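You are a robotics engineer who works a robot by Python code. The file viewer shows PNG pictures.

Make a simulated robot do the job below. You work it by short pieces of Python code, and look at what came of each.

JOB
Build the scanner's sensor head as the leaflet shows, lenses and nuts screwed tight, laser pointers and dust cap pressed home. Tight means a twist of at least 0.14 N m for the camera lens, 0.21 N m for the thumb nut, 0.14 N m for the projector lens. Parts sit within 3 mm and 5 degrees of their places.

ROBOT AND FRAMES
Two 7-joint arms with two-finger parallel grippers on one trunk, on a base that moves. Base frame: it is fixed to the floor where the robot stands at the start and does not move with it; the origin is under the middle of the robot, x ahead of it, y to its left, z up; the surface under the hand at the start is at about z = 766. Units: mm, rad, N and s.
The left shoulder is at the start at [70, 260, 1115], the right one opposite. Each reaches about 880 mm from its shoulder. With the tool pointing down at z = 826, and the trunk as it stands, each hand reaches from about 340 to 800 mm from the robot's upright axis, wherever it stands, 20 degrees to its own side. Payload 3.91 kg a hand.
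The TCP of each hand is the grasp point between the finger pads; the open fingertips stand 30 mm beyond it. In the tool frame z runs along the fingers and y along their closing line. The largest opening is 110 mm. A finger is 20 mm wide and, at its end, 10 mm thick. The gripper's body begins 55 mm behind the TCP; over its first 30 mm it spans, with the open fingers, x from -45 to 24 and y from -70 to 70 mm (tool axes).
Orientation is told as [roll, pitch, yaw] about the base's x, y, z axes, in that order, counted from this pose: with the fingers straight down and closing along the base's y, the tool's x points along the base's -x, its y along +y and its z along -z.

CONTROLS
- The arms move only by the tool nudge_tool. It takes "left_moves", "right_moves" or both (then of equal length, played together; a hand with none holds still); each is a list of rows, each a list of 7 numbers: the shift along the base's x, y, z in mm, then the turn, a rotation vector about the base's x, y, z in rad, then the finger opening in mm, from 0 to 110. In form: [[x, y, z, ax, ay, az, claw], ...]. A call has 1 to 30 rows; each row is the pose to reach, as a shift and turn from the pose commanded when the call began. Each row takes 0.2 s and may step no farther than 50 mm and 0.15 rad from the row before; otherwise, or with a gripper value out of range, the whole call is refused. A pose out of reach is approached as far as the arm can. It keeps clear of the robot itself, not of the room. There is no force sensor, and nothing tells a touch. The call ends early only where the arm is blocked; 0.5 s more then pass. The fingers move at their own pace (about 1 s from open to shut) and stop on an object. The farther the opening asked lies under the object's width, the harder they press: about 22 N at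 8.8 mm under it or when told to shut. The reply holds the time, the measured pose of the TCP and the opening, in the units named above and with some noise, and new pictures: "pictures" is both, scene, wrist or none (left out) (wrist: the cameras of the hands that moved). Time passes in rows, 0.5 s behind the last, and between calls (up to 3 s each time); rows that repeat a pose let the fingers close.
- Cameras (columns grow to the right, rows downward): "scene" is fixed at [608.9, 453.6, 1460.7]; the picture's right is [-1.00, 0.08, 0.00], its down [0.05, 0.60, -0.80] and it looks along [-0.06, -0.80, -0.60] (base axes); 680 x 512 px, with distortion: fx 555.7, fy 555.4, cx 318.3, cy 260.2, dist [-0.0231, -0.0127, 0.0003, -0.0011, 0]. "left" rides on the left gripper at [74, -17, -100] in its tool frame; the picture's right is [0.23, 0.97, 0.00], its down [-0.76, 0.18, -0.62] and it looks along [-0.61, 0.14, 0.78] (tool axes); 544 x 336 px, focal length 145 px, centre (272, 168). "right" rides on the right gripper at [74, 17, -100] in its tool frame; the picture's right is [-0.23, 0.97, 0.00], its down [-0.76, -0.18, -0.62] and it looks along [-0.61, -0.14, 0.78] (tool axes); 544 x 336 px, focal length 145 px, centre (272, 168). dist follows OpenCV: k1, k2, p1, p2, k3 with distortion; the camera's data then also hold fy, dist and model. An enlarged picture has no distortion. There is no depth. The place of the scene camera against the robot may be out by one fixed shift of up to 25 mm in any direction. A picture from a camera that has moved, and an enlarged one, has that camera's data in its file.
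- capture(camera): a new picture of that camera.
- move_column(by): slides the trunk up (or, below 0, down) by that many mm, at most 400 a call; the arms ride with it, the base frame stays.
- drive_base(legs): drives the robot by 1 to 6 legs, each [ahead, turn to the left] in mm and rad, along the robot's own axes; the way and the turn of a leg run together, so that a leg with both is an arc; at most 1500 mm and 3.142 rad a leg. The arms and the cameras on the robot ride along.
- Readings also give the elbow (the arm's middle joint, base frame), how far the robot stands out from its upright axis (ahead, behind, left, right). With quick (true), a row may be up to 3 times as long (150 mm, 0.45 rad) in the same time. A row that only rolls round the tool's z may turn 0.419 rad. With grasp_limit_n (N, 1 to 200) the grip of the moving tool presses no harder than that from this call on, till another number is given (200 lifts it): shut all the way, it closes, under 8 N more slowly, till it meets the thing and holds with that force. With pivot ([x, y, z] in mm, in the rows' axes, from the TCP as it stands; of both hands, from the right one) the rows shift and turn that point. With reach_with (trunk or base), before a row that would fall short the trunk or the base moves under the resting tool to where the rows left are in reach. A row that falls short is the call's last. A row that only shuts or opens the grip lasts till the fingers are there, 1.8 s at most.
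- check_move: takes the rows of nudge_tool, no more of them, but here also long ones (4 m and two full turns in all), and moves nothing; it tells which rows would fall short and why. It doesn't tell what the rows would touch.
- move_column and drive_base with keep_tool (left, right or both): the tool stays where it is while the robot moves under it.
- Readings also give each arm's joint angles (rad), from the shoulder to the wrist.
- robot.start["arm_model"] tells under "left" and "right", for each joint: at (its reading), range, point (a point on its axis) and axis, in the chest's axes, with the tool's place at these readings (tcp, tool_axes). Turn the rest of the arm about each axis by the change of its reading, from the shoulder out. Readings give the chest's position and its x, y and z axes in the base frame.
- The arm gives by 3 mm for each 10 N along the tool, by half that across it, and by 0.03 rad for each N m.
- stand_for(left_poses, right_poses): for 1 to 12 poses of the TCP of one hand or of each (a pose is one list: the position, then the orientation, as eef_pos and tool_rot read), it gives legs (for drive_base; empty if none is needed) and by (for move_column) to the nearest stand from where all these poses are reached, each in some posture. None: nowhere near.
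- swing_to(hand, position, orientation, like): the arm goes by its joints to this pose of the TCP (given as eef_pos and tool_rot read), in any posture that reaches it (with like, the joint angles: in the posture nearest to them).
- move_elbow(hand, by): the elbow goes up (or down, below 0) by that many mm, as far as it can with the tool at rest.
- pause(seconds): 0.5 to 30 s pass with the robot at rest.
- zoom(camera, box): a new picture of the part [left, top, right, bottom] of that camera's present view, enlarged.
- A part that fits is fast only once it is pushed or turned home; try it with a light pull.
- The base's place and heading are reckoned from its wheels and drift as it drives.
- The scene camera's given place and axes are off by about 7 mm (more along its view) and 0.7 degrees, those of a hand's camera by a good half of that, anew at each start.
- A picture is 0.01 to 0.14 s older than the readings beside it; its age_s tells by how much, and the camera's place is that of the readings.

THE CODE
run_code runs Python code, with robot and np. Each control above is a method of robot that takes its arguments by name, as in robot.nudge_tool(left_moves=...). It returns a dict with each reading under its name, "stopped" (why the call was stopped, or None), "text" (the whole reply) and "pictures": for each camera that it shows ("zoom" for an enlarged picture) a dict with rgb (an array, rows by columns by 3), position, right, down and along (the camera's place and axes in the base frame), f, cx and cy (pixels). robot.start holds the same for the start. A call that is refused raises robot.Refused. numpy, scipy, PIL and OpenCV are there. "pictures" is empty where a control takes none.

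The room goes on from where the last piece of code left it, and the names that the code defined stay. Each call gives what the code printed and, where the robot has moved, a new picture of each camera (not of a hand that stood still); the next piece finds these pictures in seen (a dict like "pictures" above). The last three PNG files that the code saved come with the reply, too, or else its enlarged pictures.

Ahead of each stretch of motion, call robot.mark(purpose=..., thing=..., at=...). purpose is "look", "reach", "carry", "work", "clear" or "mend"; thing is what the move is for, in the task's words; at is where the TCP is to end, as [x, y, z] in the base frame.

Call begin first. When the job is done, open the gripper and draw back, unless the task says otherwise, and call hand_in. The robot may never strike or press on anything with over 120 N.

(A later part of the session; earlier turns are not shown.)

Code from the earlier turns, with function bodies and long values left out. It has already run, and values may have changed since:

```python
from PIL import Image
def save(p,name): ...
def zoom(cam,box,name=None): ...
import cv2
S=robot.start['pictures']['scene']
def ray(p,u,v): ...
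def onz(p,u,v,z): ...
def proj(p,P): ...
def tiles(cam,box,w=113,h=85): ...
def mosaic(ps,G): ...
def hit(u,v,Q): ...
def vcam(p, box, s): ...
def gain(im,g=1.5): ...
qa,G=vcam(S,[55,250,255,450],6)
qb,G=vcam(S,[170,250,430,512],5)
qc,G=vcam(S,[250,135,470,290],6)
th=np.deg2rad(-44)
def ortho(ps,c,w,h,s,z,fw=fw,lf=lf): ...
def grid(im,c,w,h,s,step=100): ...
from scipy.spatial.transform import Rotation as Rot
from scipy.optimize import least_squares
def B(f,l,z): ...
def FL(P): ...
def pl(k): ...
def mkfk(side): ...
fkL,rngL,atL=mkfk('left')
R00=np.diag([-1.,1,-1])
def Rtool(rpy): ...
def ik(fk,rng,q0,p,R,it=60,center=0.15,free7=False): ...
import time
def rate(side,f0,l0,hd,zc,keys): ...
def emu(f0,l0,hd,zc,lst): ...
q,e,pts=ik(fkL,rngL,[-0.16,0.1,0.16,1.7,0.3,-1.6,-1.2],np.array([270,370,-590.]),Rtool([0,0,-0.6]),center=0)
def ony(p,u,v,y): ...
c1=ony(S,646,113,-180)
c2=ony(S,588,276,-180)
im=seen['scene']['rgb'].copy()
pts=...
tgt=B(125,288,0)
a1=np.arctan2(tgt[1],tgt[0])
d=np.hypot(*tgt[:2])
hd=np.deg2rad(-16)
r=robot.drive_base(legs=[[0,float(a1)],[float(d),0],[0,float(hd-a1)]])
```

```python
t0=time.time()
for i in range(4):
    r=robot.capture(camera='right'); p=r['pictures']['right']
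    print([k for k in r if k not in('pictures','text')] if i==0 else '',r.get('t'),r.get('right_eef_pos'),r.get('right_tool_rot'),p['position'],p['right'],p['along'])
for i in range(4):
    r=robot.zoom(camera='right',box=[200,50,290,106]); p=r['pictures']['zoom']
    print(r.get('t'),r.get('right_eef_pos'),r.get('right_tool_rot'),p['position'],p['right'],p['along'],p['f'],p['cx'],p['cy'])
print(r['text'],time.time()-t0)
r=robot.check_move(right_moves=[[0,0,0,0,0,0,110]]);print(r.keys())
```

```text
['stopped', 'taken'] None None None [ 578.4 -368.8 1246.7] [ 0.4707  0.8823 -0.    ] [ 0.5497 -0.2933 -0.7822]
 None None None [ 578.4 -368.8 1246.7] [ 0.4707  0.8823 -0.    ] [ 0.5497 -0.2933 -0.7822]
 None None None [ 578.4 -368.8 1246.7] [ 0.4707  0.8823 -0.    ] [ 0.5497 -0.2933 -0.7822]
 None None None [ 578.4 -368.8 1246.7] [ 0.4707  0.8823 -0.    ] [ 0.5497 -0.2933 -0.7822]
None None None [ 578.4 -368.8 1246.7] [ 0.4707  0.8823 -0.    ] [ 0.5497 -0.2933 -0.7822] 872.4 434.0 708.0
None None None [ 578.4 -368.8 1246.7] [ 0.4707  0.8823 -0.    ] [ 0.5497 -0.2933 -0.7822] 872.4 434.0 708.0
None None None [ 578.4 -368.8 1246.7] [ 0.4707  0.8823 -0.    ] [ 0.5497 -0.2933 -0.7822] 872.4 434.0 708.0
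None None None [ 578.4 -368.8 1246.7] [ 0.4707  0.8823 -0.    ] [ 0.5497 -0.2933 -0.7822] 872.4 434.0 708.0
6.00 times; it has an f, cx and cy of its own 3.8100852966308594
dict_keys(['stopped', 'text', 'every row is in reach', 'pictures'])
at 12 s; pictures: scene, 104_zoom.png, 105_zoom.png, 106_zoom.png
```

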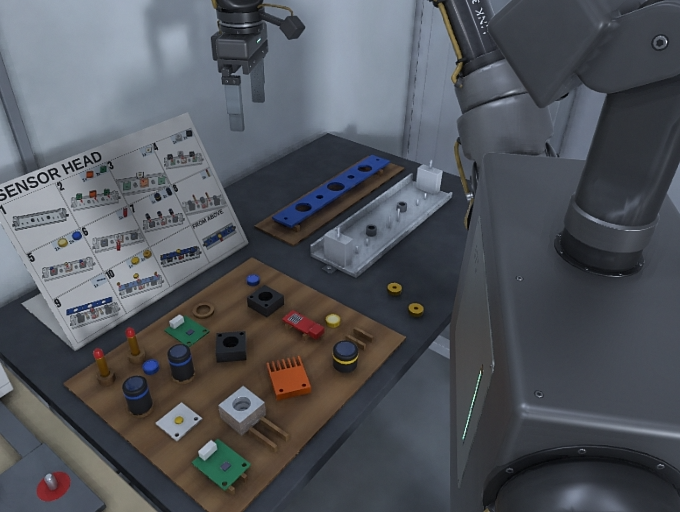

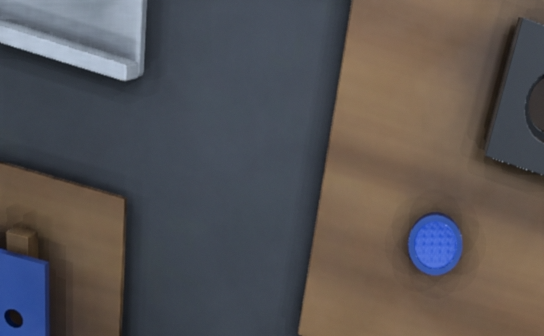

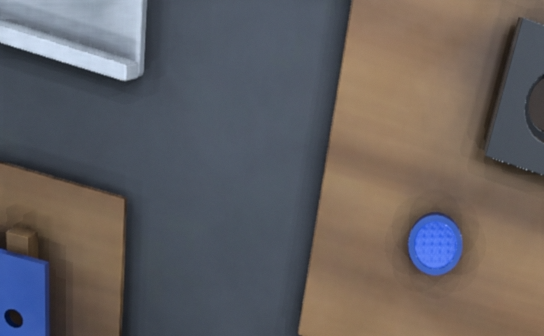

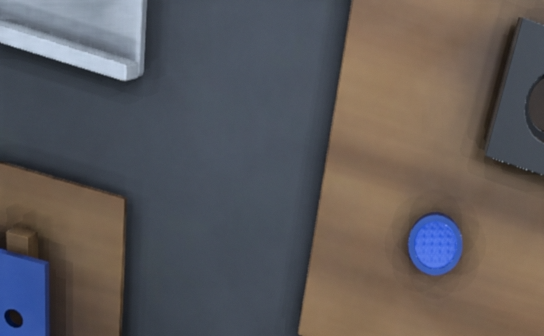

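```python
import pickle
print(robot.capture(camera='right')['taken'])
def zoom(cam,box,name=None):
    r=robot.zoom(camera=cam,box=[float(b) for b in box]); p=dict(r['pictures']['zoom'])
    p['cx']-=0.5;p['cy']-=0.5
    if name: save(p,name)
    return p
VIEWS={}
LAST={}
def fullw(box=(0,0,544,224)):
    ps=[]
    for x in np.linspace(box[0],box[2]-90,int(np.ceil((box[2]-box[0]-90)/84))+1):
        for y in np.linspace(box[1],box[3]-56,int(np.ceil((box[3]-box[1]-56)/51))+1):
            ps.append(zoom('right',[x,y,x+90,y+56]))
    return ps
def stitch(ps,box,s=6):
    p=ps[0]; base=dict(p); base.update(f=145.4,cx=271.5,cy=167.5)
    W=int((box[2]-box[0])*s);H=int((box[3]-box[1])*s)
    q=dict(position=np.array(p['position']),right=np.array(p['right']),down=np.array(p['down']),along=np.array(p['along']),f=145.4*s,cx=(272-box[0])*s-0.5,cy=(168-box[1])*s-0.5)
    q['rgb']=paste(ps,q,W,H); return q
def paste(ps,q,W,H):
    out=np.zeros((H,W,3),np.float32);wt=np.zeros((H,W),np.float32)
    for p in ps:
        k=q['f']/p['f'];h,w=p['rgb'].shape[:2]
        Mx=np.array([[k,0,q['cx']-k*p['cx']],[0,k,q['cy']-k*p['cy']]])
        im=cv2.warpAffine(p['rgb'].astype(np.float32),Mx,(W,H),flags=cv2.INTER_CUBIC,borderMode=cv2.BORDER_REPLICATE)
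        xx=np.minimum(np.arange(w),w-1-np.arange(w));yy=np.minimum(np.arange(h),h-1-np.arange(h))
        m=cv2.warpAffine((np.minimum(np.minimum(xx[None],yy[:,None]),25)+0.05).astype(np.float32),Mx,(W,H))
        ov=(wt>0)&(m>0)
        if ov.sum()>500:
            g=(out[ov]/wt[ov][:,None]).mean()/max(im[ov].mean(),1); im=im*np.clip(g,0.5,2)**0.7
        out+=im*m[...,None];wt+=m
    return np.clip(out/np.maximum(wt,1e-6)[...,None],0,255).astype(np.uint8)
def wview(name,box=(0,0,544,224),rd=None):
    q=stitch(fullw(box),box); q['cam']='w'; q['box']=box; q['rd']=rd; VIEWS[name]=q; return q
def rdof(r): return dict(pos=np.array(r['right_eef_pos']),rot=np.array(r['right_tool_rot']),w=r['right_width'],q=np.array(r['right_joint angles']),chest=np.array(r['chest position']),t=r['t'])
t0=time.time()
v=wview('v1',(0,0,460,170),dict(pos=np.array([644.1,-405.3,1146.4]),rot=np.array([0,-0.001,-0.26]),w=110))
print(time.time()-t0,seen['right']['position'])
robot.mark(purpose='reach',thing='working height of the trunk, for the heat sink',at=[644,-405,1280])
r=robot.move_column(by=135); print(r['text'])
p=robot.capture(camera='right')['pictures']['right']
Rt=Rtool(r['right_tool_rot']); print(Rt.T@(p['position']-np.array(r['right_eef_pos'])),Rt.T@p['right'],Rt.T@p['along'])
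Image.fromarray(v['rgb']).resize((1380,510),Image.LANCZOS).save('v1.png')
```

```text
25.59275245666504 [ 578.4 -368.8 1246.7]
t: 13.9
left_eef_pos: [649.6, 410.5, 657.6]
left_tool_rot: [0.003, -0.004, -0.864]
left_width: 110.1
left_joint angles: [-0.272, -0.122, 0.414, 1.88, 0.218, -1.578, -1.25]
left_elbow: [347.2, 340.3, 873.7]
right_eef_pos: [644.8, -404.2, 1280.0]
right_tool_rot: [0.0, -0.001, -0.26]
right_width: 110.0
right_joint angles: [-0.391, 2.564, 0.471, 1.651, -1.302, 0.869, 2.222]
right_elbow: [388.4, -373.6, 1535.4]
trunk travel left (down, up): [-760.0, 180.0]
robot x, y, heading: [295.9, 121.3, -0.265]
stands out: [528.0, 284.0, 434.0, 536.0]
chest position: [292.7, 122.4, 1246.2]
chest axes: [[0.9666, -0.2565, -0.0003], [0.2565, 0.9666, 0.0001], [0.0003, -0.0002, 1.0]]
[  74.10962608   15.23391984 -100.9741601 ] [-2.26279382e-01  9.74112116e-01  7.26279708e-04] [-0.60585702 -0.14139711  0.78290625]
at 14 s; pictures: scene, right, left, v1.png
```

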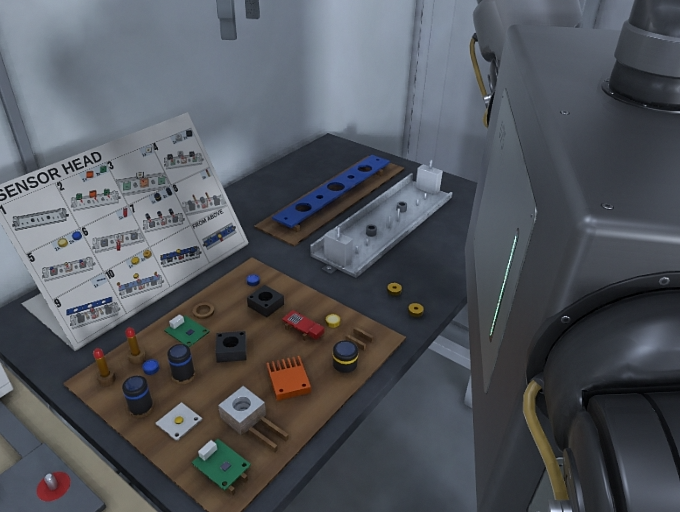

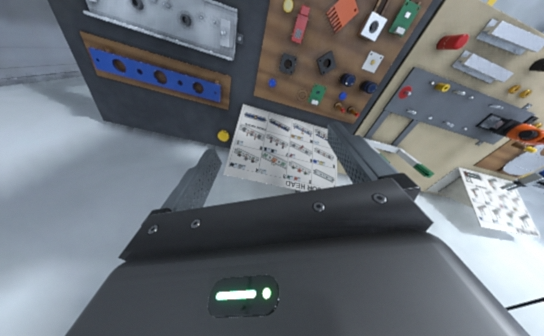

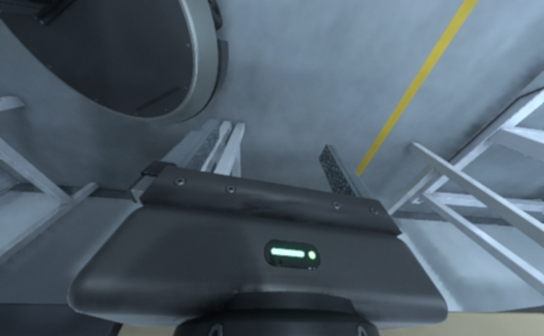

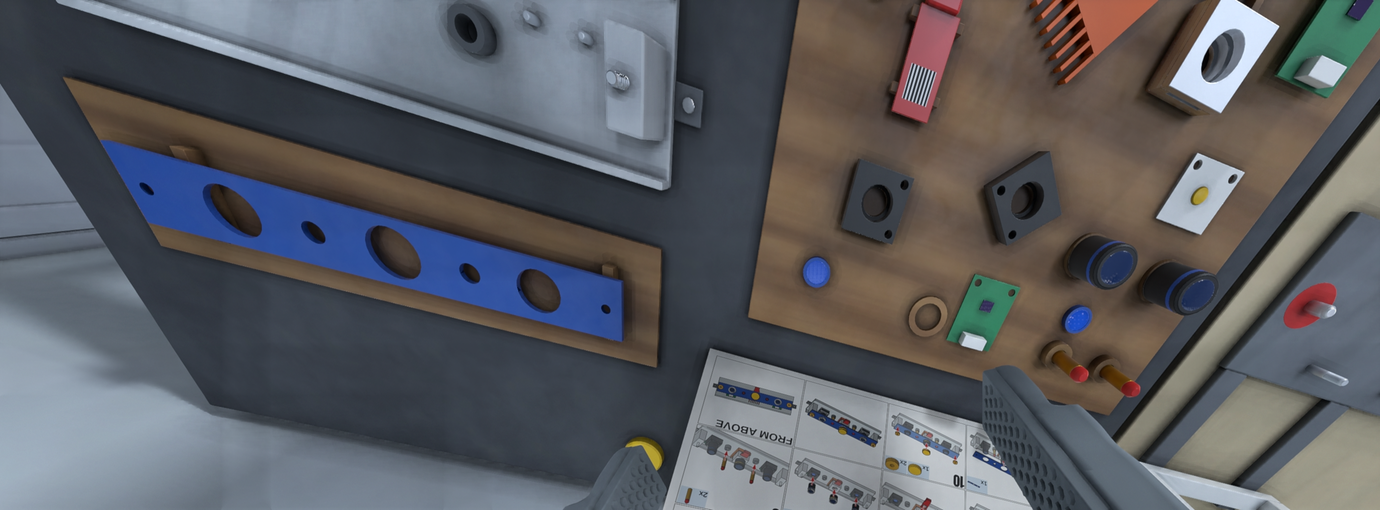

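```python
from scipy.spatial.transform import Slerp
v=wview('v2',(60,0,430,150),rdof(r))
RD=rdof(r)
CMD=dict(p=RD['pos'].copy(),R=Rtool([0,0,RD['rot'][2]]),w=110.)
def Ry(yaw_deg): return Rtool([0,0,th+np.deg2rad(yaw_deg)])
def yawof(R): return np.rad2deg(Rot.from_matrix(R@R00.T).as_euler('xyz')[2]-th)
def plan(wps,vmax=45,wmax=0.14,vend=6,vstart=10,blend=30,acc=10):
    # wps: (pos, R, width); returns poses one per row. Corners are rounded, speed is ramped.
    P=[CMD['p']]+[np.array(w[0],float) for w in wps];Rs=[CMD['R']]+[w[1] for w in wps];Ws=[CMD['w']]+[w[2] for w in wps]
    L=[max(np.linalg.norm(P[i+1]-P[i]),np.linalg.norm(Rot.from_matrix(Rs[i+1]@Rs[i].T).as_rotvec())*vmax/wmax,1e-3) for i in range(len(wps))]
    s=np.r_[0,np.cumsum(L)];P=np.array(P);sl=Slerp(s,Rot.from_matrix(np.array(Rs)))
    def pos(x):
        lin=lambda y:np.array([np.interp(y,s,P[:,k]) for k in range(3)])
        for i in range(1,len(s)-1):
            b=min(blend,L[i-1]/2,L[i]/2)
            if abs(x-s[i])<b:
                t=(x-s[i]+b)/(2*b); return (1-t)**2*lin(s[i]-b)+2*t*(1-t)*P[i]+t*t*lin(s[i]+b)
        return lin(x)
    xs=[];x=0
    while x<s[-1]-1e-6:
        v=min(vmax,np.sqrt(vstart**2+2*acc*x),max(vend,np.sqrt(vend**2+2*acc*(s[-1]-x))-acc))
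        x+=v;xs.append(x)
    xs=np.array(xs)*s[-1]/xs[-1]
    return [(pos(x),sl(min(x,s[-1])).as_matrix(),float(np.interp(x,s,Ws))) for x in xs]
def torows(ps): return [[float(a) for a in np.r_[p-CMD['p'],Rot.from_matrix(R@CMD['R'].T).as_rotvec(),w]] for p,R,w in ps]
def play(ps,**kw):
    global RD,RR
    n=int(np.ceil(len(ps)/30));k=int(np.ceil(len(ps)/n))
    for i in range(0,len(ps),k):
        ch=ps[i:i+k]
        RR=robot.nudge_tool(right_moves=torows(ch),**kw); RD=rdof(RR)
        extra=[l for l in RR['text'].split('\n') if ':' not in l or not l.split(':')[0].startswith(('t','left_','right_','robot x','stands out','chest'))]
        if RR['stopped'] or extra: print('STOP/NOTE:',RR['stopped'],extra)
        if RR['stopped']:
            CMD.update(p=RD['pos'].copy(),R=Rtool(RD['rot']),w=ch[-1][2]); show(); raise RuntimeError('stopped')
        CMD.update(p=ch[-1][0].copy(),R=ch[-1][1].copy(),w=ch[-1][2])
    show()
def show():
    e=Rot.from_matrix(Rtool(RD['rot'])@CMD['R'].T).as_rotvec()
    print('t',RD['t'],'TCP fl',FL(RD['pos']).round(1),'err',FL(RD['pos']-CMD['p']).round(1),'yaw',round(yawof(Rtool(RD['rot'])),2),'roterr',FL(e).round(3),'w',RD['w'],'q',RD['q'].round(2))
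def check(wps):
    rows=[];Rp=CMD['R'];tot=np.zeros(3)
    for p,R,w in wps:
        tot=tot+Rot.from_matrix(R@Rp.T).as_rotvec();Rp=R
        rv=tot if abs(tot[0])+abs(tot[1])<0.02 else Rot.from_matrix(R@CMD['R'].T).as_rotvec()
        rows.append([float(a) for a in np.r_[np.array(p)-CMD['p'],rv,w]])
    t=robot.check_move(right_moves=rows)['text']
    if 'every row is in reach' not in t: print('CHECK:',t); return False
    return True
def go(wps,chk=True,lim=None,**kw):
    if chk and not check(wps): raise RuntimeError('out of reach')
    play(plan(wps,**kw),**({'grasp_limit_n':lim} if lim else {}))
def mark(purpose,thing,p): robot.mark(purpose=purpose,thing=thing,at=[round(float(x),1) for x in p])
print(check([(B(720,130,1120),Ry(90),100),(B(690,130,980),Ry(160),90),(B(530,295,880),Ry(145),80),(B(530,295,802),Ry(145),80)]))
mark('reach','heat sink',B(530,295,802))
go([(B(720,130,1120),Ry(90),100)])
v=wview('v3',(60,0,480,200),RD)
Image.fromarray(v['rgb']).resize((1260,600),Image.LANCZOS).save('v.png')
```

```text
CHECK: right hand would fall short: row 3, 4 (row 3: joint 1, 2 at its end (1 is at the shoulder); short by 105.0 mm and 0.105 rad; another posture of the arm reaches the last pose; with reach_with the robot looks for a place from which the rows are in reach)
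False
STOP/NOTE: None ["right joints allow a turn about the tool's z of: [1.571, -4.538]"]
t 17.2 TCP fl [ 720.   129.5 1121.3] err [ 0.  -0.5  1.3] yaw 90.07 roterr [-0.001  0.001  0.001] w 100.0 q [-0.53  2.32  0.44  2.03 -1.08  0.46  1.44]
at 17 s; pictures: scene, right, v.png
```

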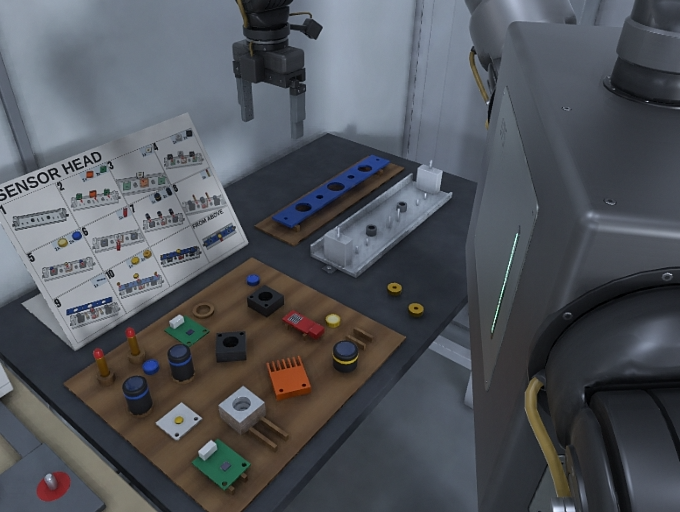

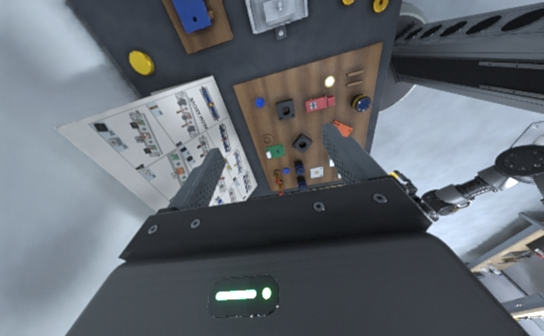

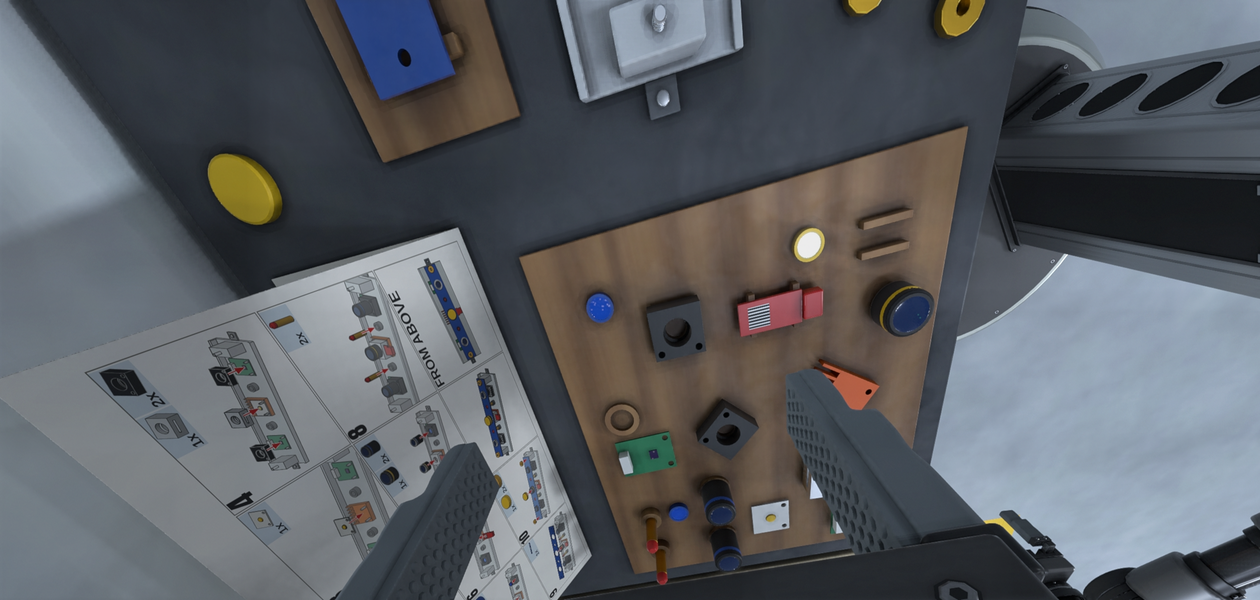

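```python
for via in [(690,-190,930),(690,-120,930),(690,-50,930),(700,0,930)]:
    print(via,check([(B(*via),Ry(170),90),(B(620,130,920),Ry(160),90),(B(530,295,880),Ry(145),80),(B(530,295,802),Ry(145),80),(B(530,295,880),Ry(145),80),(B(505,470,880),Ry(180),80),(B(505,470,800),Ry(180),80)]))
```

```text
(690, -190, 930) True
CHECK: right hand would fall short: row 3, 4, 5, 6, 7 (row 3: joint 1, 2 at its end (1 is at the shoulder); short by 114.0 mm and 0.157 rad; another posture of the arm reaches the last pose; with reach_with the robot looks for a place from which the rows are in reach)
(690, -120, 930) False
CHECK: right hand would fall short: row 3, 4, 5, 6, 7 (row 3: joint 1, 2 at its end (1 is at the shoulder); short by 115.0 mm and 0.157 rad; another posture of the arm reaches the last pose; with reach_with the robot looks for a place from which the rows are in reach)
(690, -50, 930) False
CHECK: right hand would fall short: row 3, 4, 5, 6, 7 (row 3: joint 1, 2 at its end (1 is at the shoulder); short by 115.0 mm and 0.157 rad; another posture of the arm reaches the last pose; with reach_with the robot looks for a place from which the rows are in reach)
(700, 0, 930) False
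at 17 s; pictures: scene
```

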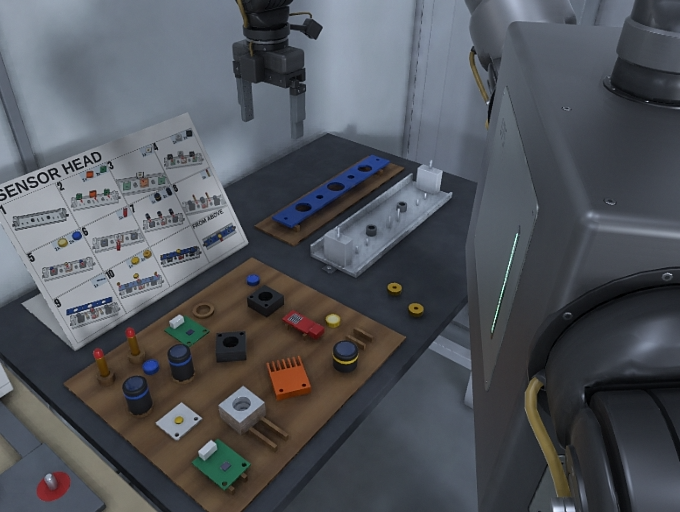

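```python
def play(ps,**kw):
    global RD,RR
    n=int(np.ceil(len(ps)/30));k=int(np.ceil(len(ps)/n))
    for i in range(0,len(ps),k):
        ch=ps[i:i+k]
        RR=robot.nudge_tool(right_moves=torows(ch),**kw); RD=rdof(RR)
        extra=[l for l in RR['text'].split('\n') if ':' not in l or not l.split(':')[0].startswith(('t','left_','right_','robot x','stands out','chest','right joints allow'))]
        if RR['stopped'] or extra: print('STOP/NOTE:',RR['stopped'],extra)
        if RR['stopped']:
            CMD.update(p=RD['pos'].copy(),R=Rtool(RD['rot']),w=ch[-1][2]); show(); raise RuntimeError('stopped')
        CMD.update(p=ch[-1][0].copy(),R=ch[-1][1].copy(),w=ch[-1][2])
    show()
mark('look','pins of the chassis, on the way to the heat sink',B(680,-190,915))
go([(B(680,-190,915),Ry(175),90)])
print(check([(B(620,130,925),Ry(160),90),(B(530,295,880),Ry(145),80),(B(530,295,802),Ry(145),80)]))
v=wview('v4',(60,0,544,200),RD)
Image.fromarray(v['rgb']).resize((1452,600),Image.LANCZOS).save('v.png')
```

```text
t 21.1 TCP fl [ 679.7 -191.6  914. ] err [-0.3 -1.6 -1. ] yaw 174.98 roterr [ 0.002  0.001 -0.   ] w 90.9 q [ 0.08  1.88 -0.87  1.72 -0.75  0.2  -0.89]
True
at 21 s; pictures: scene, right, v.png
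```

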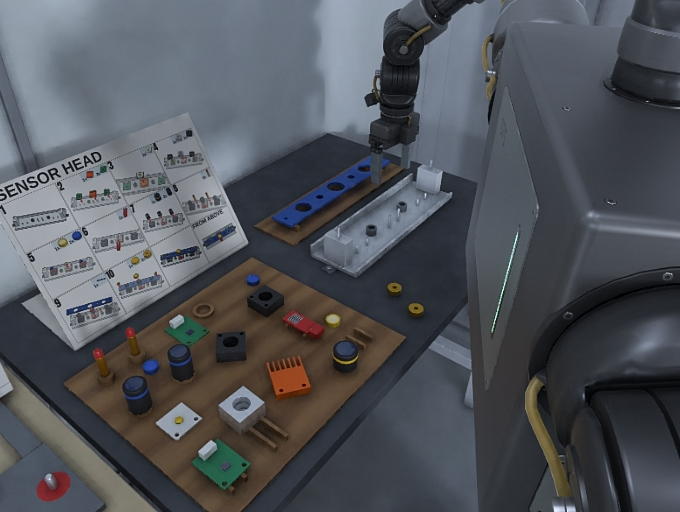

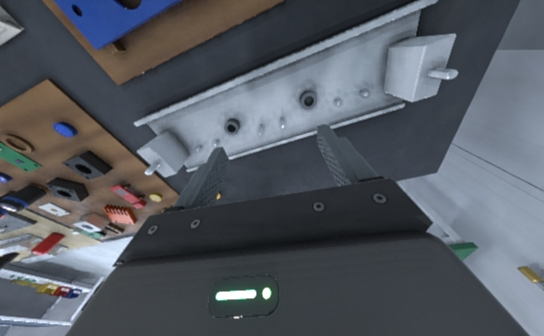

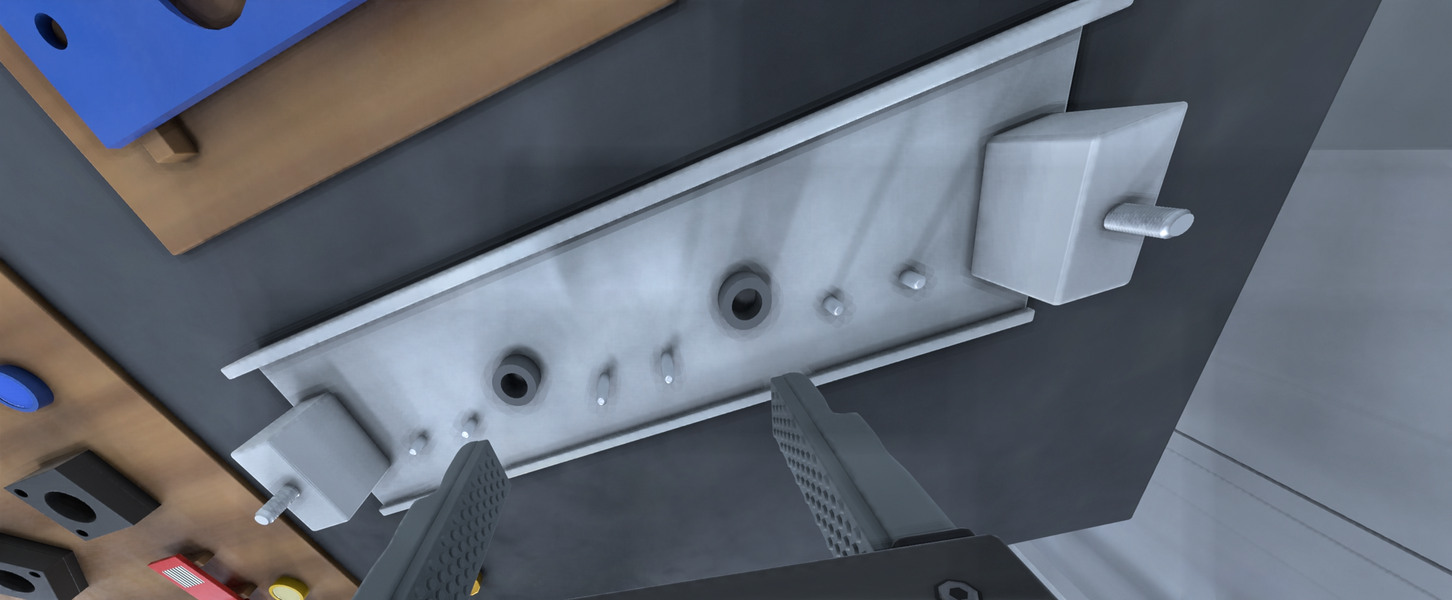

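```python
def settle(n=1):
    global RD
    a=[]
    for i in range(n):
        r=robot.pause(seconds=0.5); a.append(rdof(r))
    RD=dict(a[-1]); RD['pos']=np.mean([x['pos'] for x in a],0); RD['rot']=np.mean([x['rot'] for x in a],0); return RD
def caminfo(p,rd):
    Rt=Rtool(rd['rot']); print('cam',(Rt.T@(p['position']-rd['pos'])).round(2),(Rt.T@p['right']).round(4),(Rt.T@p['along']).round(4))
caminfo(VIEWS['v3'],VIEWS['v3']['rd']);caminfo(v,RD);print(RD['pos'],RD['rot'],v['position'],v['along'])
for i in range(2):
    settle();p=robot.capture(camera='right')['pictures']['right'];print(RD['pos'],RD['rot'],RD['w'],p['position'],p['along']);caminfo(p,RD)
VIEWS['v4']['rd']=RD
z=zoom('scene',[340,105,453,190]);z['rgb']=gain(z['rgb'],1.3);save(z,'z.png');z['cam']='s';z['rd']=RD;VIEWS['s4']=z
```

```text
cam [  74.12   16.82 -100.01] [-2.247e-01  9.744e-01 -2.000e-04] [-0.6073 -0.1399  0.7822]
cam [  75.9    18.13 -101.51] [-0.2285  0.9735 -0.001 ] [-0.6057 -0.1414  0.783 ]
[ 355.8 -610.   914. ] [-2.000e-03 -1.000e-03  2.286e+00] [ 391.8 -679.4 1015.4] [-0.2898  0.5516 -0.7821]
[ 356.1 -610.   914.1] [-2.000e-03 -1.000e-03  2.286e+00] 90.9 [ 392.  -679.4 1015.5] [-0.2895  0.5514 -0.7824]
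cam [  75.83   18.2  -101.51] [-0.229   0.9733 -0.0013] [-0.6053 -0.1415  0.7833]
[ 356.1 -610.   914.2] [-2.000e-03 -1.000e-03  2.286e+00] 90.9 [ 392.  -679.4 1015.6] [-0.2895  0.5513 -0.7824]
cam [  75.83   18.2  -101.51] [-0.2291  0.9733 -0.0014] [-0.6053 -0.1414  0.7833]
at 22 s; pictures: scene, z.png
```

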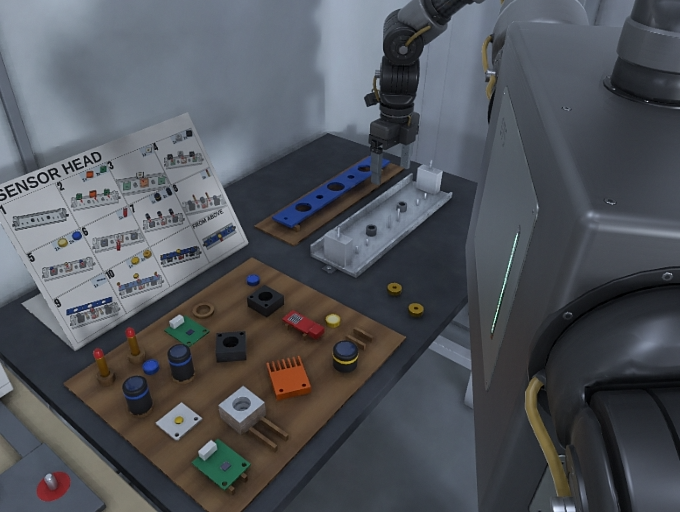

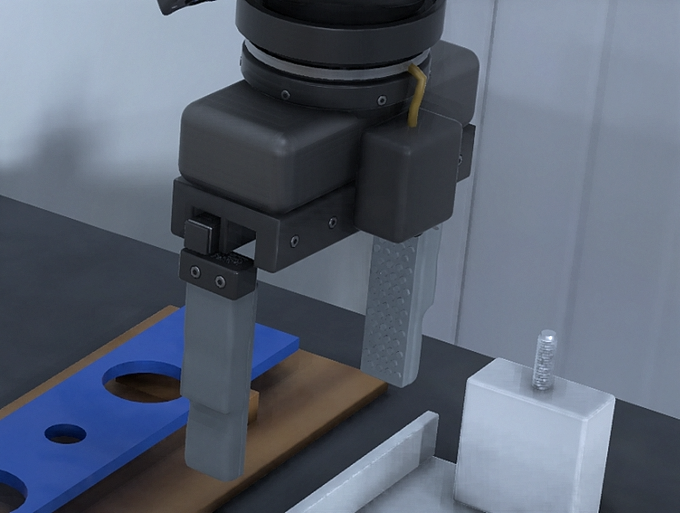

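```python
mark('reach','heat sink',B(530,295,802))
go([(B(625,110,925),Ry(160),85)])
v=wview('v5',(0,0,544,200),RD);caminfo(v,RD)
Image.fromarray(v['rgb']).resize((1632,600),Image.LANCZOS).save('v5.png')
go([(B(530,295,872),Ry(146),80)])
v=wview('v6',(60,0,480,200),RD);caminfo(v,RD)
Image.fromarray(v['rgb']).resize((1260,600),Image.LANCZOS).save('v6.png')
```

```text
t 25.6 TCP fl [625.6 108.8 925. ] err [ 0.6 -1.2  0. ] yaw 160.08 roterr [-0.002 -0.003  0.001] w 85.2 q [ 1.42  1.2  -1.65  2.32 -1.45 -0.19  0.39]
cam [  73.01   17.83 -101.69] [-0.2257  0.9742  0.0015] [-0.6074 -0.1419  0.7816]
t 28.3 TCP fl [529.7 294.1 872.8] err [-0.3 -0.9  0.8] yaw 146.04 roterr [-0.004 -0.001  0.001] w 80.1 q [ 1.55  0.45 -2.04  2.3  -1.22 -0.33  1.32]
cam [ 74.19  16.78 -99.13] [-0.2272  0.9738  0.0014] [-0.6078 -0.1429  0.7812]
at 28 s; pictures: scene, right, v5.png, v6.png
```

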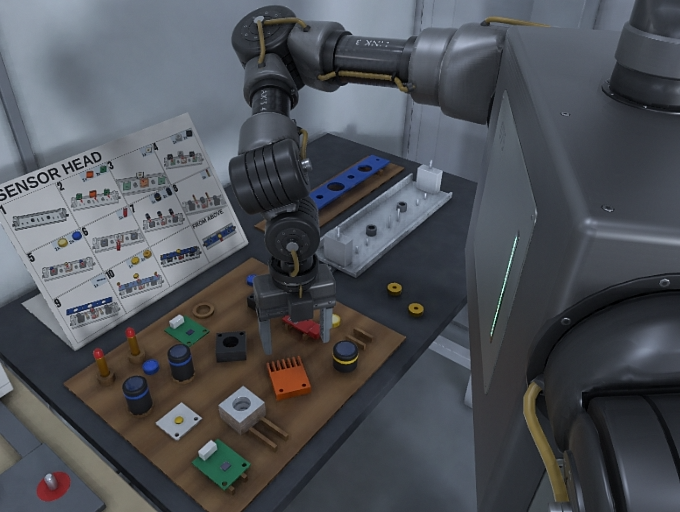

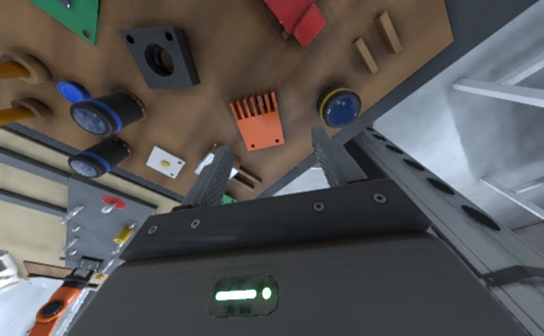

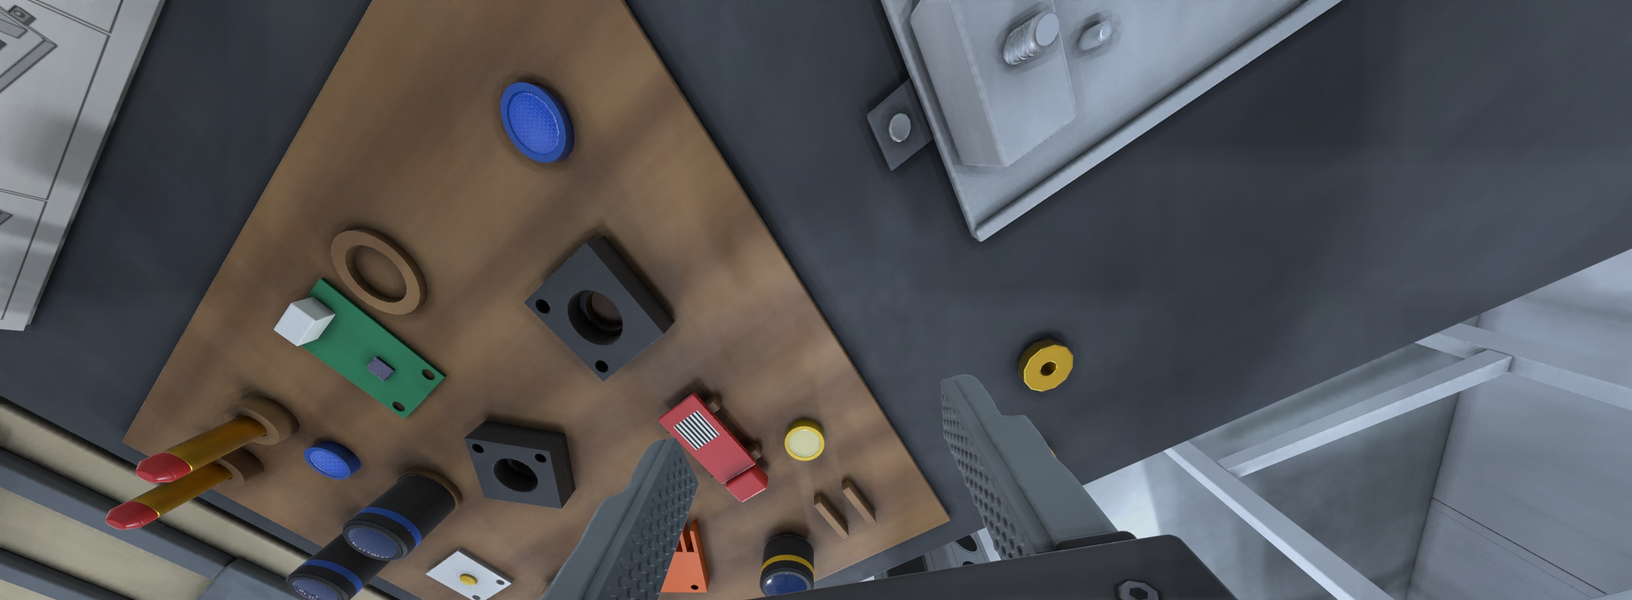

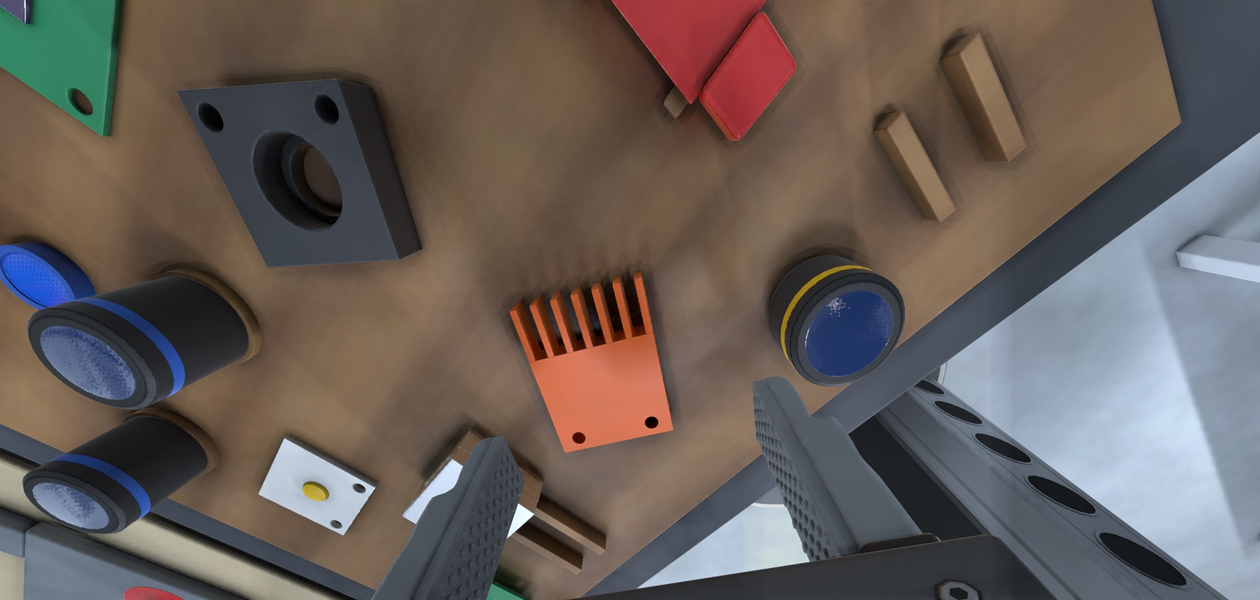

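```python
for n,q in(('qa',qa),('qb',qb),('qc',qc)): q['cam']='s';VIEWS[n]=q
OB={
'qb':dict(trayFR=(410,38),trayNR=(1182,436),h1a=(408,234),h1b=(481,276),h2a=(249,427),h2b=(358,419),sinkL=(556,703),sinkR=(670,677),ledL=(33,929),ledR=(129,846),bBL=(94,465),bBR=(173,406),f1=(416,144),cond=(815,345),nut2=(1123,187),nut1=(1230,291),screw=(795,88),hoNL=(352,866),hoFL=(242,780),hoFR=(366,681)),
'qa':dict(trayFL=(43,803),f2=(572,690),le1=(473,800),le2=(741,607)),
'qc':dict(plL=(215,500),plR=(767,147),plasL=(418,370),plasR=(606,250),ptNL=(265,658),ptFL=(26,546),ptNR=(929,196),ptFR=(710,122),studL=(532,551),studR=(1089,149),soL=(729,555),soR=(913,413),p1=(642,673),p2=(703,624),p3=(840,484),p4=(892,442),p5=(1006,385),p6=(1054,348)),
'v1':dict(trayFR=(750,316),plL=(605.5,309),plR=(146.5,189),plasL=(469.5,273),plasR=(313.5,232),screw=(688,105),f1=(817,272),h1b=(905,185),h1a=(889,234),h2b=(993,191),h2a=(1010,237),ledR=(1198,165),ledL=(1233,178),bBR=(979,284),bBL=(1010,293),soL=(467,29),studL=(611,77),ptNL=(661,248),ptFL=(657,365),ptNR=(64,77),ptFR=(160,245),f2=(1078,320),trayFL=(1108,414),hoNL=(1279,26),hoFL=(1220,112),hoFR=(1167,90),le2=(1116,265),le1=(1197,294)),
'v3':dict(trayFR=(521,257),trayNR=(967,127),plL=(404.5,58),screw=(663,98),studL=(660,12),f1=(600,308),h1a=(662,353),h1b=(695,347),h2a=(710,437),h2b=(726,411),cond=(809,244),nut1=(962,15),ledR=(785,508),ledL=(786,526),bBR=(670,440),bBL=(671,463),ptNL=(520,116),ptFL=(386,162),sinkR=(868,392),f2=(678,513)),
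'v4':dict(plL=(52,32),ptNL=(176,254),soL=(515,385),soR=(746,304),p1=(414,451),p2=(465,434),p3=(601,401),p4=(669,379),p5=(837,311),p6=(918,284),studL=(262,520),studR=(1182,222),h1a=(20,494),h1b=(83,533),cond=(287,591)),
'v5':dict(f1=(532,122),trayNR=(949,520),trayFL=(124,442),screw=(900,127),studL=(1046,29),h1a=(542,306),h1b=(602,367),h2a=(477,449),h2b=(540,458),bBR=(428,375),bBL=(399,406),cond=(804,441),nut2=(1048,369),ledR=(501,583),sinkR=(695,587),f2=(328,459),le2=(373,541)),
'v6':dict(trayNR=(1181,122),h2a=(211,117),h2b=(326,109),bBL=(80,101),sinkL=(579,438),sinkR=(651.5,422),ledL=(336,524),ledR=(359,488),le2=(86,363),le1=(68,505))}
for k in OB:
    if k[0]=='v': OB[k]={n:(2*a+.5,2*b+.5) for n,(a,b) in OB[k].items()}
def axes(p):
    M=np.array([p['right'],p['down'],p['along']],float).T; U,_,Vt=np.linalg.svd(M); return U@Vt
# nominal mount from the mean of given data
wv=[k for k in VIEWS if VIEWS[k]['cam']=='w']
MR0=Rot.from_matrix([Rtool(VIEWS[k]['rd']['rot']).T@axes(VIEWS[k]) for k in wv]).mean().as_matrix(); Mt0=np.array([74,17,-100.])
def rv(x): return Rot.from_rotvec(x).as_matrix()
def pj(C,R,v,P):
    X=(np.asarray(P)-C)@R; return np.stack([X[...,0]/X[...,2]*v['f']+v['cx'],X[...,1]/X[...,2]*v['f']+v['cy']],-1)
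def tri(obs):
    A=np.zeros((3,3));b=np.zeros(3)
    for p,u in obs:
        d=ray(p,*u);M=np.eye(3)-np.outer(d,d);A+=M;b+=M@p['position']
    return np.linalg.solve(A,b)
names=sorted({n for k in OB for n in OB[k]})
X0=np.array([tri([(VIEWS[k],OB[k][n]) for k in OB if n in OB[k]]) for n in names])
ws=[k for k in OB if k[0]=='v']
def runba(src,sp=1.0,sr=0.0015):
    def cams(x):
        out={}
        for k in OB:
            v=VIEWS[k]
            if v['cam']=='s': out[k]=(S['position']+x[0:3],rv(x[3:6])@axes(S))
            else:
                d=x[12+6*ws.index(k):][:6]
                Rt=Rtool(v['rd']['rot']) if src[1]=='t' else axes(v)@MR0.T
                pt=v['rd']['pos'] if src[0]=='t' else v['position']-Rt@Mt0
                Rt=rv(d[3:])@Rt;pt=pt+d[:3]
                out[k]=(pt+Rt@(Mt0+x[6:9]),Rt@rv(x[9:12])@MR0)
        return out
    n0=12+6*len(ws)
    def res(x):
        c=cams(x);X=x[n0:].reshape(-1,3);r=[]
        for k in OB:
            r.append((pj(*c[k],VIEWS[k],X[[names.index(n) for n in OB[k]]])-np.array(list(OB[k].values()))).ravel()/1.2)
        r+= [x[:3]/30,x[3:6]/0.03,x[6:9]/3,x[9:12]/0.007,(x[12:n0].reshape(-1,6)/np.array([sp]*3+[sr]*3)).ravel()]
        return np.concatenate(r)
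    s=least_squares(res,np.r_[np.zeros(n0),X0.ravel()],loss='soft_l1',x_scale='jac')
    print(src,'cost',round(s.cost,1),'rms',np.sqrt(np.mean(s.fun**2)).round(2),'scene',s.x[:3].round(1),s.x[3:6].round(4),'mount',s.x[6:9].round(2),s.x[9:12].round(4))
    print(np.c_[s.x[12:n0].reshape(-1,6)[:,:3].round(2),(s.x[12:n0].reshape(-1,6)[:,3:]*1000).round(1)])
    return s,cams(s.x),dict(zip(names,s.x[n0:].reshape(-1,3)))
np.set_printoptions(suppress=True,linewidth=160)
sa=runba('tt');sb=runba('cc')
for n in names: print(n,FL(sa[2][n]).round(1),FL(sb[2][n]).round(1))
```

```text
tt cost 123.6 rms 1.51 scene [-8.2  1.4  3.9] [-0.0037 -0.0005 -0.004 ] mount [-3.94  1.95  0.  ] [ 0.0018 -0.0019  0.0024]
[[-0.15 -0.2  -0.48  0.7  -1.   -0.9 ]
 [ 0.23  0.57  0.03 -0.9   1.8   0.3 ]
 [ 0.01 -0.49  1.15  0.    0.8  -0.6 ]
 [-0.25  0.32  0.35  0.9  -1.2   0.1 ]
 [ 0.17 -0.17 -0.95  0.1  -0.6   0.8 ]]
cc cost 124.3 rms 1.51 scene [-8.4  4.3  5.5] [-0.0037 -0.0002 -0.0025] mount [-3.92  0.9   0.08] [ 0.0015 -0.0016  0.0007]
[[-0.14 -0.33  0.08  0.4  -0.9   0.1 ]
 [ 0.33  0.82  0.57 -0.8   1.2  -1.3 ]
 [-0.19  0.42  0.36  0.7   0.4   0.5 ]
 [ 0.68 -0.98 -1.19  0.2  -0.9  -0.7 ]
 [-0.64 -0.01 -0.15 -0.1   0.    1.4 ]]
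bBL [725.6 356.7 771.4] [725.9 358.1 770.7]
bBR [726.2 320.2 772.3] [726.6 321.5 771.6]
cond [566.5 153.9 775.8] [566.7 154.3 775.2]
f1 [760.9 163.3 777.1] [761.7 164.1 776.4]
f2 [730.7 432.8 776.7] [730.9 434.5 776. ]
h1a [710.7 215.6 792.2] [711.2 216.5 791.4]
h1b [673.4 215.6 791.4] [673.8 216.5 790.7]
h2a [680.6 322.2 791.6] [680.9 323.4 790.9]
h2b [655.2 295.9 791.3] [655.4 297.  790.7]
hoFL [566.6 428.8 798.5] [566.4 430.3 797.9]
hoFR [566.6 379.6 798. ] [566.4 380.9 797.5]
hoNL [519.3 430.2 799.2] [518.9 431.6 798.7]
le1 [676.9 492.6 825.1] [676.9 494.4 824.6]
le2 [677.8 408.3 824.9] [678.  409.7 824.3]
ledL [591.7 492.  772.4] [591.4 493.7 771.7]
ledR [592.3 454.9 772.6] [592.  456.5 772. ]
nut1 [465.6  36.9 778.2] [465.8  36.7 777.5]
nut2 [529.1   7.3 776.3] [529.5   7.2 775.7]
p1 [656.4 -42.7 787. ] [657.1 -42.5 786.5]
p2 [657.1 -79.5 787.8] [657.8 -79.5 787.4]
p3 [ 658.2 -167.5  803.4] [ 659.  -167.6  803. ]
p4 [ 659.  -204.5  803.8] [ 659.8 -204.7  803.5]
p5 [ 660.2 -291.4  788.4] [ 661.1 -292.   788.1]
p6 [ 660.6 -328.5  788.3] [ 661.6 -329.2  788.1]
plL [846.2 -29.2 789. ] [847.4 -28.8 788.5]
plR [ 852.9 -405.6  787.3] [ 854.5 -405.9  787.1]
plasL [ 848.  -152.5  788.6] [ 849.3 -152.3  788.3]
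plasR [ 849.9 -280.5  788.5] [ 851.3 -280.6  788.2]
ptFL [901.   17.2 768.8] [902.2  17.9 768.3]
ptFR [ 910.6 -445.8  766.6] [ 912.2 -445.9  766.5]
ptNL [783.4  14.7 767.4] [784.4  15.2 766.8]
ptNR [ 790.5 -444.9  767.6] [ 792.  -445.5  767.3]
screw [672.9  30.7 768.6] [673.7  30.9 767.9]
sinkL [523.8 338.9 782.4] [523.6 339.9 781.8]
sinkR [503.4 308.2 782. ] [503.1 309.  781.4]
soL [ 675.4 -122.3  787.8] [ 676.2 -122.3  787.4]
soR [ 677.3 -249.6  788.4] [ 678.2 -250.   788. ]
studL [673.2   1.  854.1] [674.    1.2 853.9]
studR [ 679.2 -373.3  853.6] [ 680.2 -373.9  853.6]
trayFL [814.7 544.3 768.8] [815.  546.5 768.2]
trayFR [820.2 106.7 768.5] [821.1 107.5 767.9]
trayNR [442.9 101.7 767.8] [442.7 101.7 767. ]
at 28 s; pictures: none, as the robot has not moved
```

```python
def posed(v,C,R):
    q=dict(v);q.update(position=C,right=R[:,0],down=R[:,1],along=R[:,2]);return q
CV={k:posed(VIEWS[k],*sa[1][k]) for k in sa[1]}
def at(k,u,v,z,half=False):
    if half:u,v=2*u+.5,2*v+.5
    return FL(onz(CV[k],u,v,z)).round(1)
print('boardB',[at('qa',*p,771.5) for p in[(654,484),(783,393),(929,486)]],'chip',[at('qa',*p,773.3) for p in [(785,491),(812,473),(836,488),(809,507)]])
print('conn top',[at('qa',*p,784) for p in[(685,427),(747,387),(772,402),(711,443)]],'conn bot',[at('qa',*p,771.5) for p in[(690,457),(714,474),(775,431)]])
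print('boardA z?');
for z in(780,783): print(z,[at('qb',*p,z) for p in[(272,1173),(371,1077),(107,1067),(240,947),(402,1073),(273,1201)]])
print('led',[at('qa',*p,772) for p in[(603,1042),(757,916),(882,1011),(728,1142)]])
print('sink',[at('qb',*p,782) for p in[(531,722),(705,683),(655,577),(503,611)]],[at('qb',*p,768.5) for p in [(535,753),(705,714)]],[at('v6',*p,791,True) for p in[(510,308),(641,272)]],[at('qb',*p,791) for p in[(483,565),(646,530)]])
print('h1',[at('qb',*p,791.5) for p in[(385,235),(472,175),(570,228),(484,294)]],'bore',[at('qb',*p,791.5) for p in[(441,232),(512,230)]])
print('h2',[at('qb',*p,791.5) for p in[(231,416),(376,405),(380,505),(227,517)]])
print('hous',[at('qb',*p,798.5) for p in[(366,681),(473,763),(352,866),(242,780)]],'bore',[at('qb',*p,798.5) for p in[(311,772),(403,766)]], at('qb',358,929,768.5))
print('slide',[at('qb',*p,784) for p in[(560,343),(615,301),(686,415),(737,365)]],[at('qb',*p,790) for p in[(695,404),(737,367),(771,386),(730,425)]])
print('slide v5',[at('v5',*p,784,True) for p in[(660,418),(695,393)]],[at('v6',*p,790,True) for p in[(700,97),(763,12),(796,66),(737,137)]])
print('f1',[at('qb',*p,777) for p in[(383,146),(448,143)]],'cond',[at('qb',*p,776) for p in[(779,347),(851,343)]],'nut',[at('qb',*p,777) for p in[(1088,187),(1159,187)]])
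print('lens',[at('qa',*p,820) for p in[(400,825),(554,800)]],'plens',[at('qb',*p,805) for p in[(815,505),(941,500),(878,490)]],at('v6',849,330,805,True),at('v3',908,314,805,True))
print('laser',[at('qa',*p,835) for p in[(252,600),(445,474)]],[at('v1',*p,835,True) for p in[(1131,388),(1080,374)]],[at('qa',*p,825) for p in[(226,630),(286,622)]])
print('postL',[at('qc',*p,832) for p in[(446,598),(491,567),(618,622),(577,656)]],at('qc',572,789,773.5))
print('chassis',[at('qc',*p,765.5) for p in[(364,726),(637,857),(1213,373)]],[at('qc',*p,773.5) for p in[(364,708),(637,839)]],[at('qc',*p,792) for p in[(363,659),(374,664),(979,231)]],[at('qc',*p,778.5) for p in[(627,820),(638,826)]])
print('plate',[at('qc',*p,788.3) for p in[(132,491),(247,543),(840,153),(731,118),(270,433),(371,433),(461,308),(569,308),(396,370),(440,370),(203,500),(227,500)]])
print('cap',at('v3',240,187,779,True),at('v3',208,170,779,True),at('v3',273,205,779,True))
print('sock',[at('qc',*p,788) for p in[(697,555),(762,555),(709,555),(749,555)]])
```

```text
boardB [array([783.7, 364.5, 771.5]), array([785.2, 314.2, 771.5]), array([719.9, 313.3, 771.5])] chip [array([749.7, 342.8, 773.3]), array([749.4, 332.7, 773.3]), array([739. , 332.4, 773.3]), array([739. , 342.7, 773.3])]
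conn top [array([784. , 350.2, 784. ]), array([783.6, 327.1, 784. ]), array([772.6, 326.7, 784. ]), array([772.6, 349.7, 784. ])] conn bot [array([784.7, 350.3, 771.5]), array([773.3, 350.4, 771.5]), array([773.8, 326.8, 771.5])]
boardA z?
780 [array([476.4, 503.6, 780. ]), array([476.5, 466.7, 780. ]), array([535.2, 510.7, 780. ]), array([535.6, 461. , 780. ]), array([470.8, 460.4, 780. ]), array([470.3, 509. , 780. ])]
783 [array([474.9, 504.7, 783. ]), array([474.9, 467.9, 783. ]), array([533.3, 511.7, 783. ]), array([533.8, 462.3, 783. ]), array([469.2, 461.6, 783. ]), array([468.8, 510. , 783. ])]
led [array([633.2, 498.2, 772. ]), array([634.2, 448.6, 772. ]), array([586.6, 448. , 772. ]), array([586.1, 497.1, 772. ])]
sink [array([525.2, 349.2, 782. ]), array([493.4, 303.2, 782. ]), array([534.6, 279.5, 782. ]), array([563.1, 321.7, 782. ])] [array([524. , 349.6, 768.5]), array([492.8, 304.1, 768.5])] [array([581.9, 306.9, 791. ]), array([553. , 262.9, 791. ])] [array([575.7, 317. , 791. ]), array([544.9, 271.9, 791. ])]
h1 [array([717. , 221.3, 791.5]), array([716.4, 175.3, 791.5]), array([666.5, 174.8, 791.5]), array([665.9, 221.8, 791.5])] bore [array([702.1, 206.8, 791.5]), array([682.5, 189.3, 791.5])]
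h2 [array([689.9, 322.5, 791.5]), array([655.2, 287. , 791.5]), array([620.2, 319.7, 791.5]), array([655.5, 355.5, 791.5])]
hous [array([565.4, 379.2, 798.5]), array([518.2, 381.1, 798.5]), array([519.6, 429.8, 798.5]), array([566.9, 429. , 798.5])] bore [array([553.2, 414. , 798.5]), array([533.6, 395.1, 798.5])] [520.4 430.1 768.5]
slide [array([632.8, 217.7, 784. ]), array([632.4, 188.4, 784. ]), array([574.1, 217.1, 784. ]), array([576.4, 186.4, 784. ])] [array([571.2, 215.7, 790. ]), array([571.7, 192.1, 790. ]), array([556.4, 192. , 790. ]), array([555.2, 215.9, 790. ])]
slide v5 [array([631.9, 216.2, 784. ]), array([632.3, 186.9, 784. ])] [array([572.7, 215.7, 790. ]), array([572.8, 191.8, 790. ]), array([556.9, 191.8, 790. ]), array([557. , 213.9, 790. ])]
f1 [array([769.1, 172.3, 777. ]), array([750.5, 154.6, 777. ])] cond [array([576.1, 162.9, 776. ]), array([557.2, 144.7, 776. ])] nut [array([539.4,  17.2, 777. ]), array([518.1,  -0.3, 777. ])]
lens [array([688.6, 506.9, 820. ]), array([665.7, 477.9, 820. ])] plens [array([500.6, 238.6, 805. ]), array([470.2, 210.8, 805. ]), array([488.8, 220.2, 805. ])] [485.  222.6 805. ] [486.3 225.  805. ]
laser [array([768.6, 492.5, 835. ]), array([769.4, 432.7, 835. ])] [array([764. , 489.7, 835. ]), array([765.5, 431.6, 835. ])] [array([774.8, 498.9, 825. ]), array([765.1, 487.4, 825. ])]
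postL [array([697.8,  16.5, 832. ]), array([697.7,  -7.9, 832. ]), array([644.4,  -8.8, 832. ]), array([643.1,  15.6, 832. ])] [645.7  12.1 773.5]
chassis [array([730.9,  21. , 765.5]), array([612.3,  19.8, 765.5]), array([ 617.6, -388.9,  765.5])] [array([730.7,  21.1, 773.5]), array([612.3,  20.3, 773.5])] [array([733.2,  18.4, 792. ]), array([728.3,  18.2, 792. ]), array([ 733.3, -389.4,  792. ])] [array([617.4,  19.4, 778.5]), array([612.6,  19.7, 778.5])]
plate [array([875. , -14.7, 788.3]), array([817.6, -15.4, 788.3]), array([ 823.3, -419.5,  788.3]), array([ 880.9, -417.4,  788.3]), array([862.3, -79.3, 788.3]), array([ 832. , -104.1,  788.3]), array([ 866.4, -203.2,  788.3]), array([ 832. , -231.3,  788.3]), array([ 855.1, -147.4,  788.3]), array([ 841.5, -158.6,  788.3]), array([850. , -27. , 788.3]), array([843. , -32.7, 788.3])]
cap [1022.6    5.1  779. ] [1039.1  -10.2  779. ] [1005.1   21.7  779. ]
sock [array([ 684.5, -114.5,  788. ]), array([ 666. , -129.6,  788. ]), array([ 681. , -117.3,  788. ]), array([ 669.7, -126.6,  788. ])]
at 28 s; pictures: none, as the robot has not moved
```

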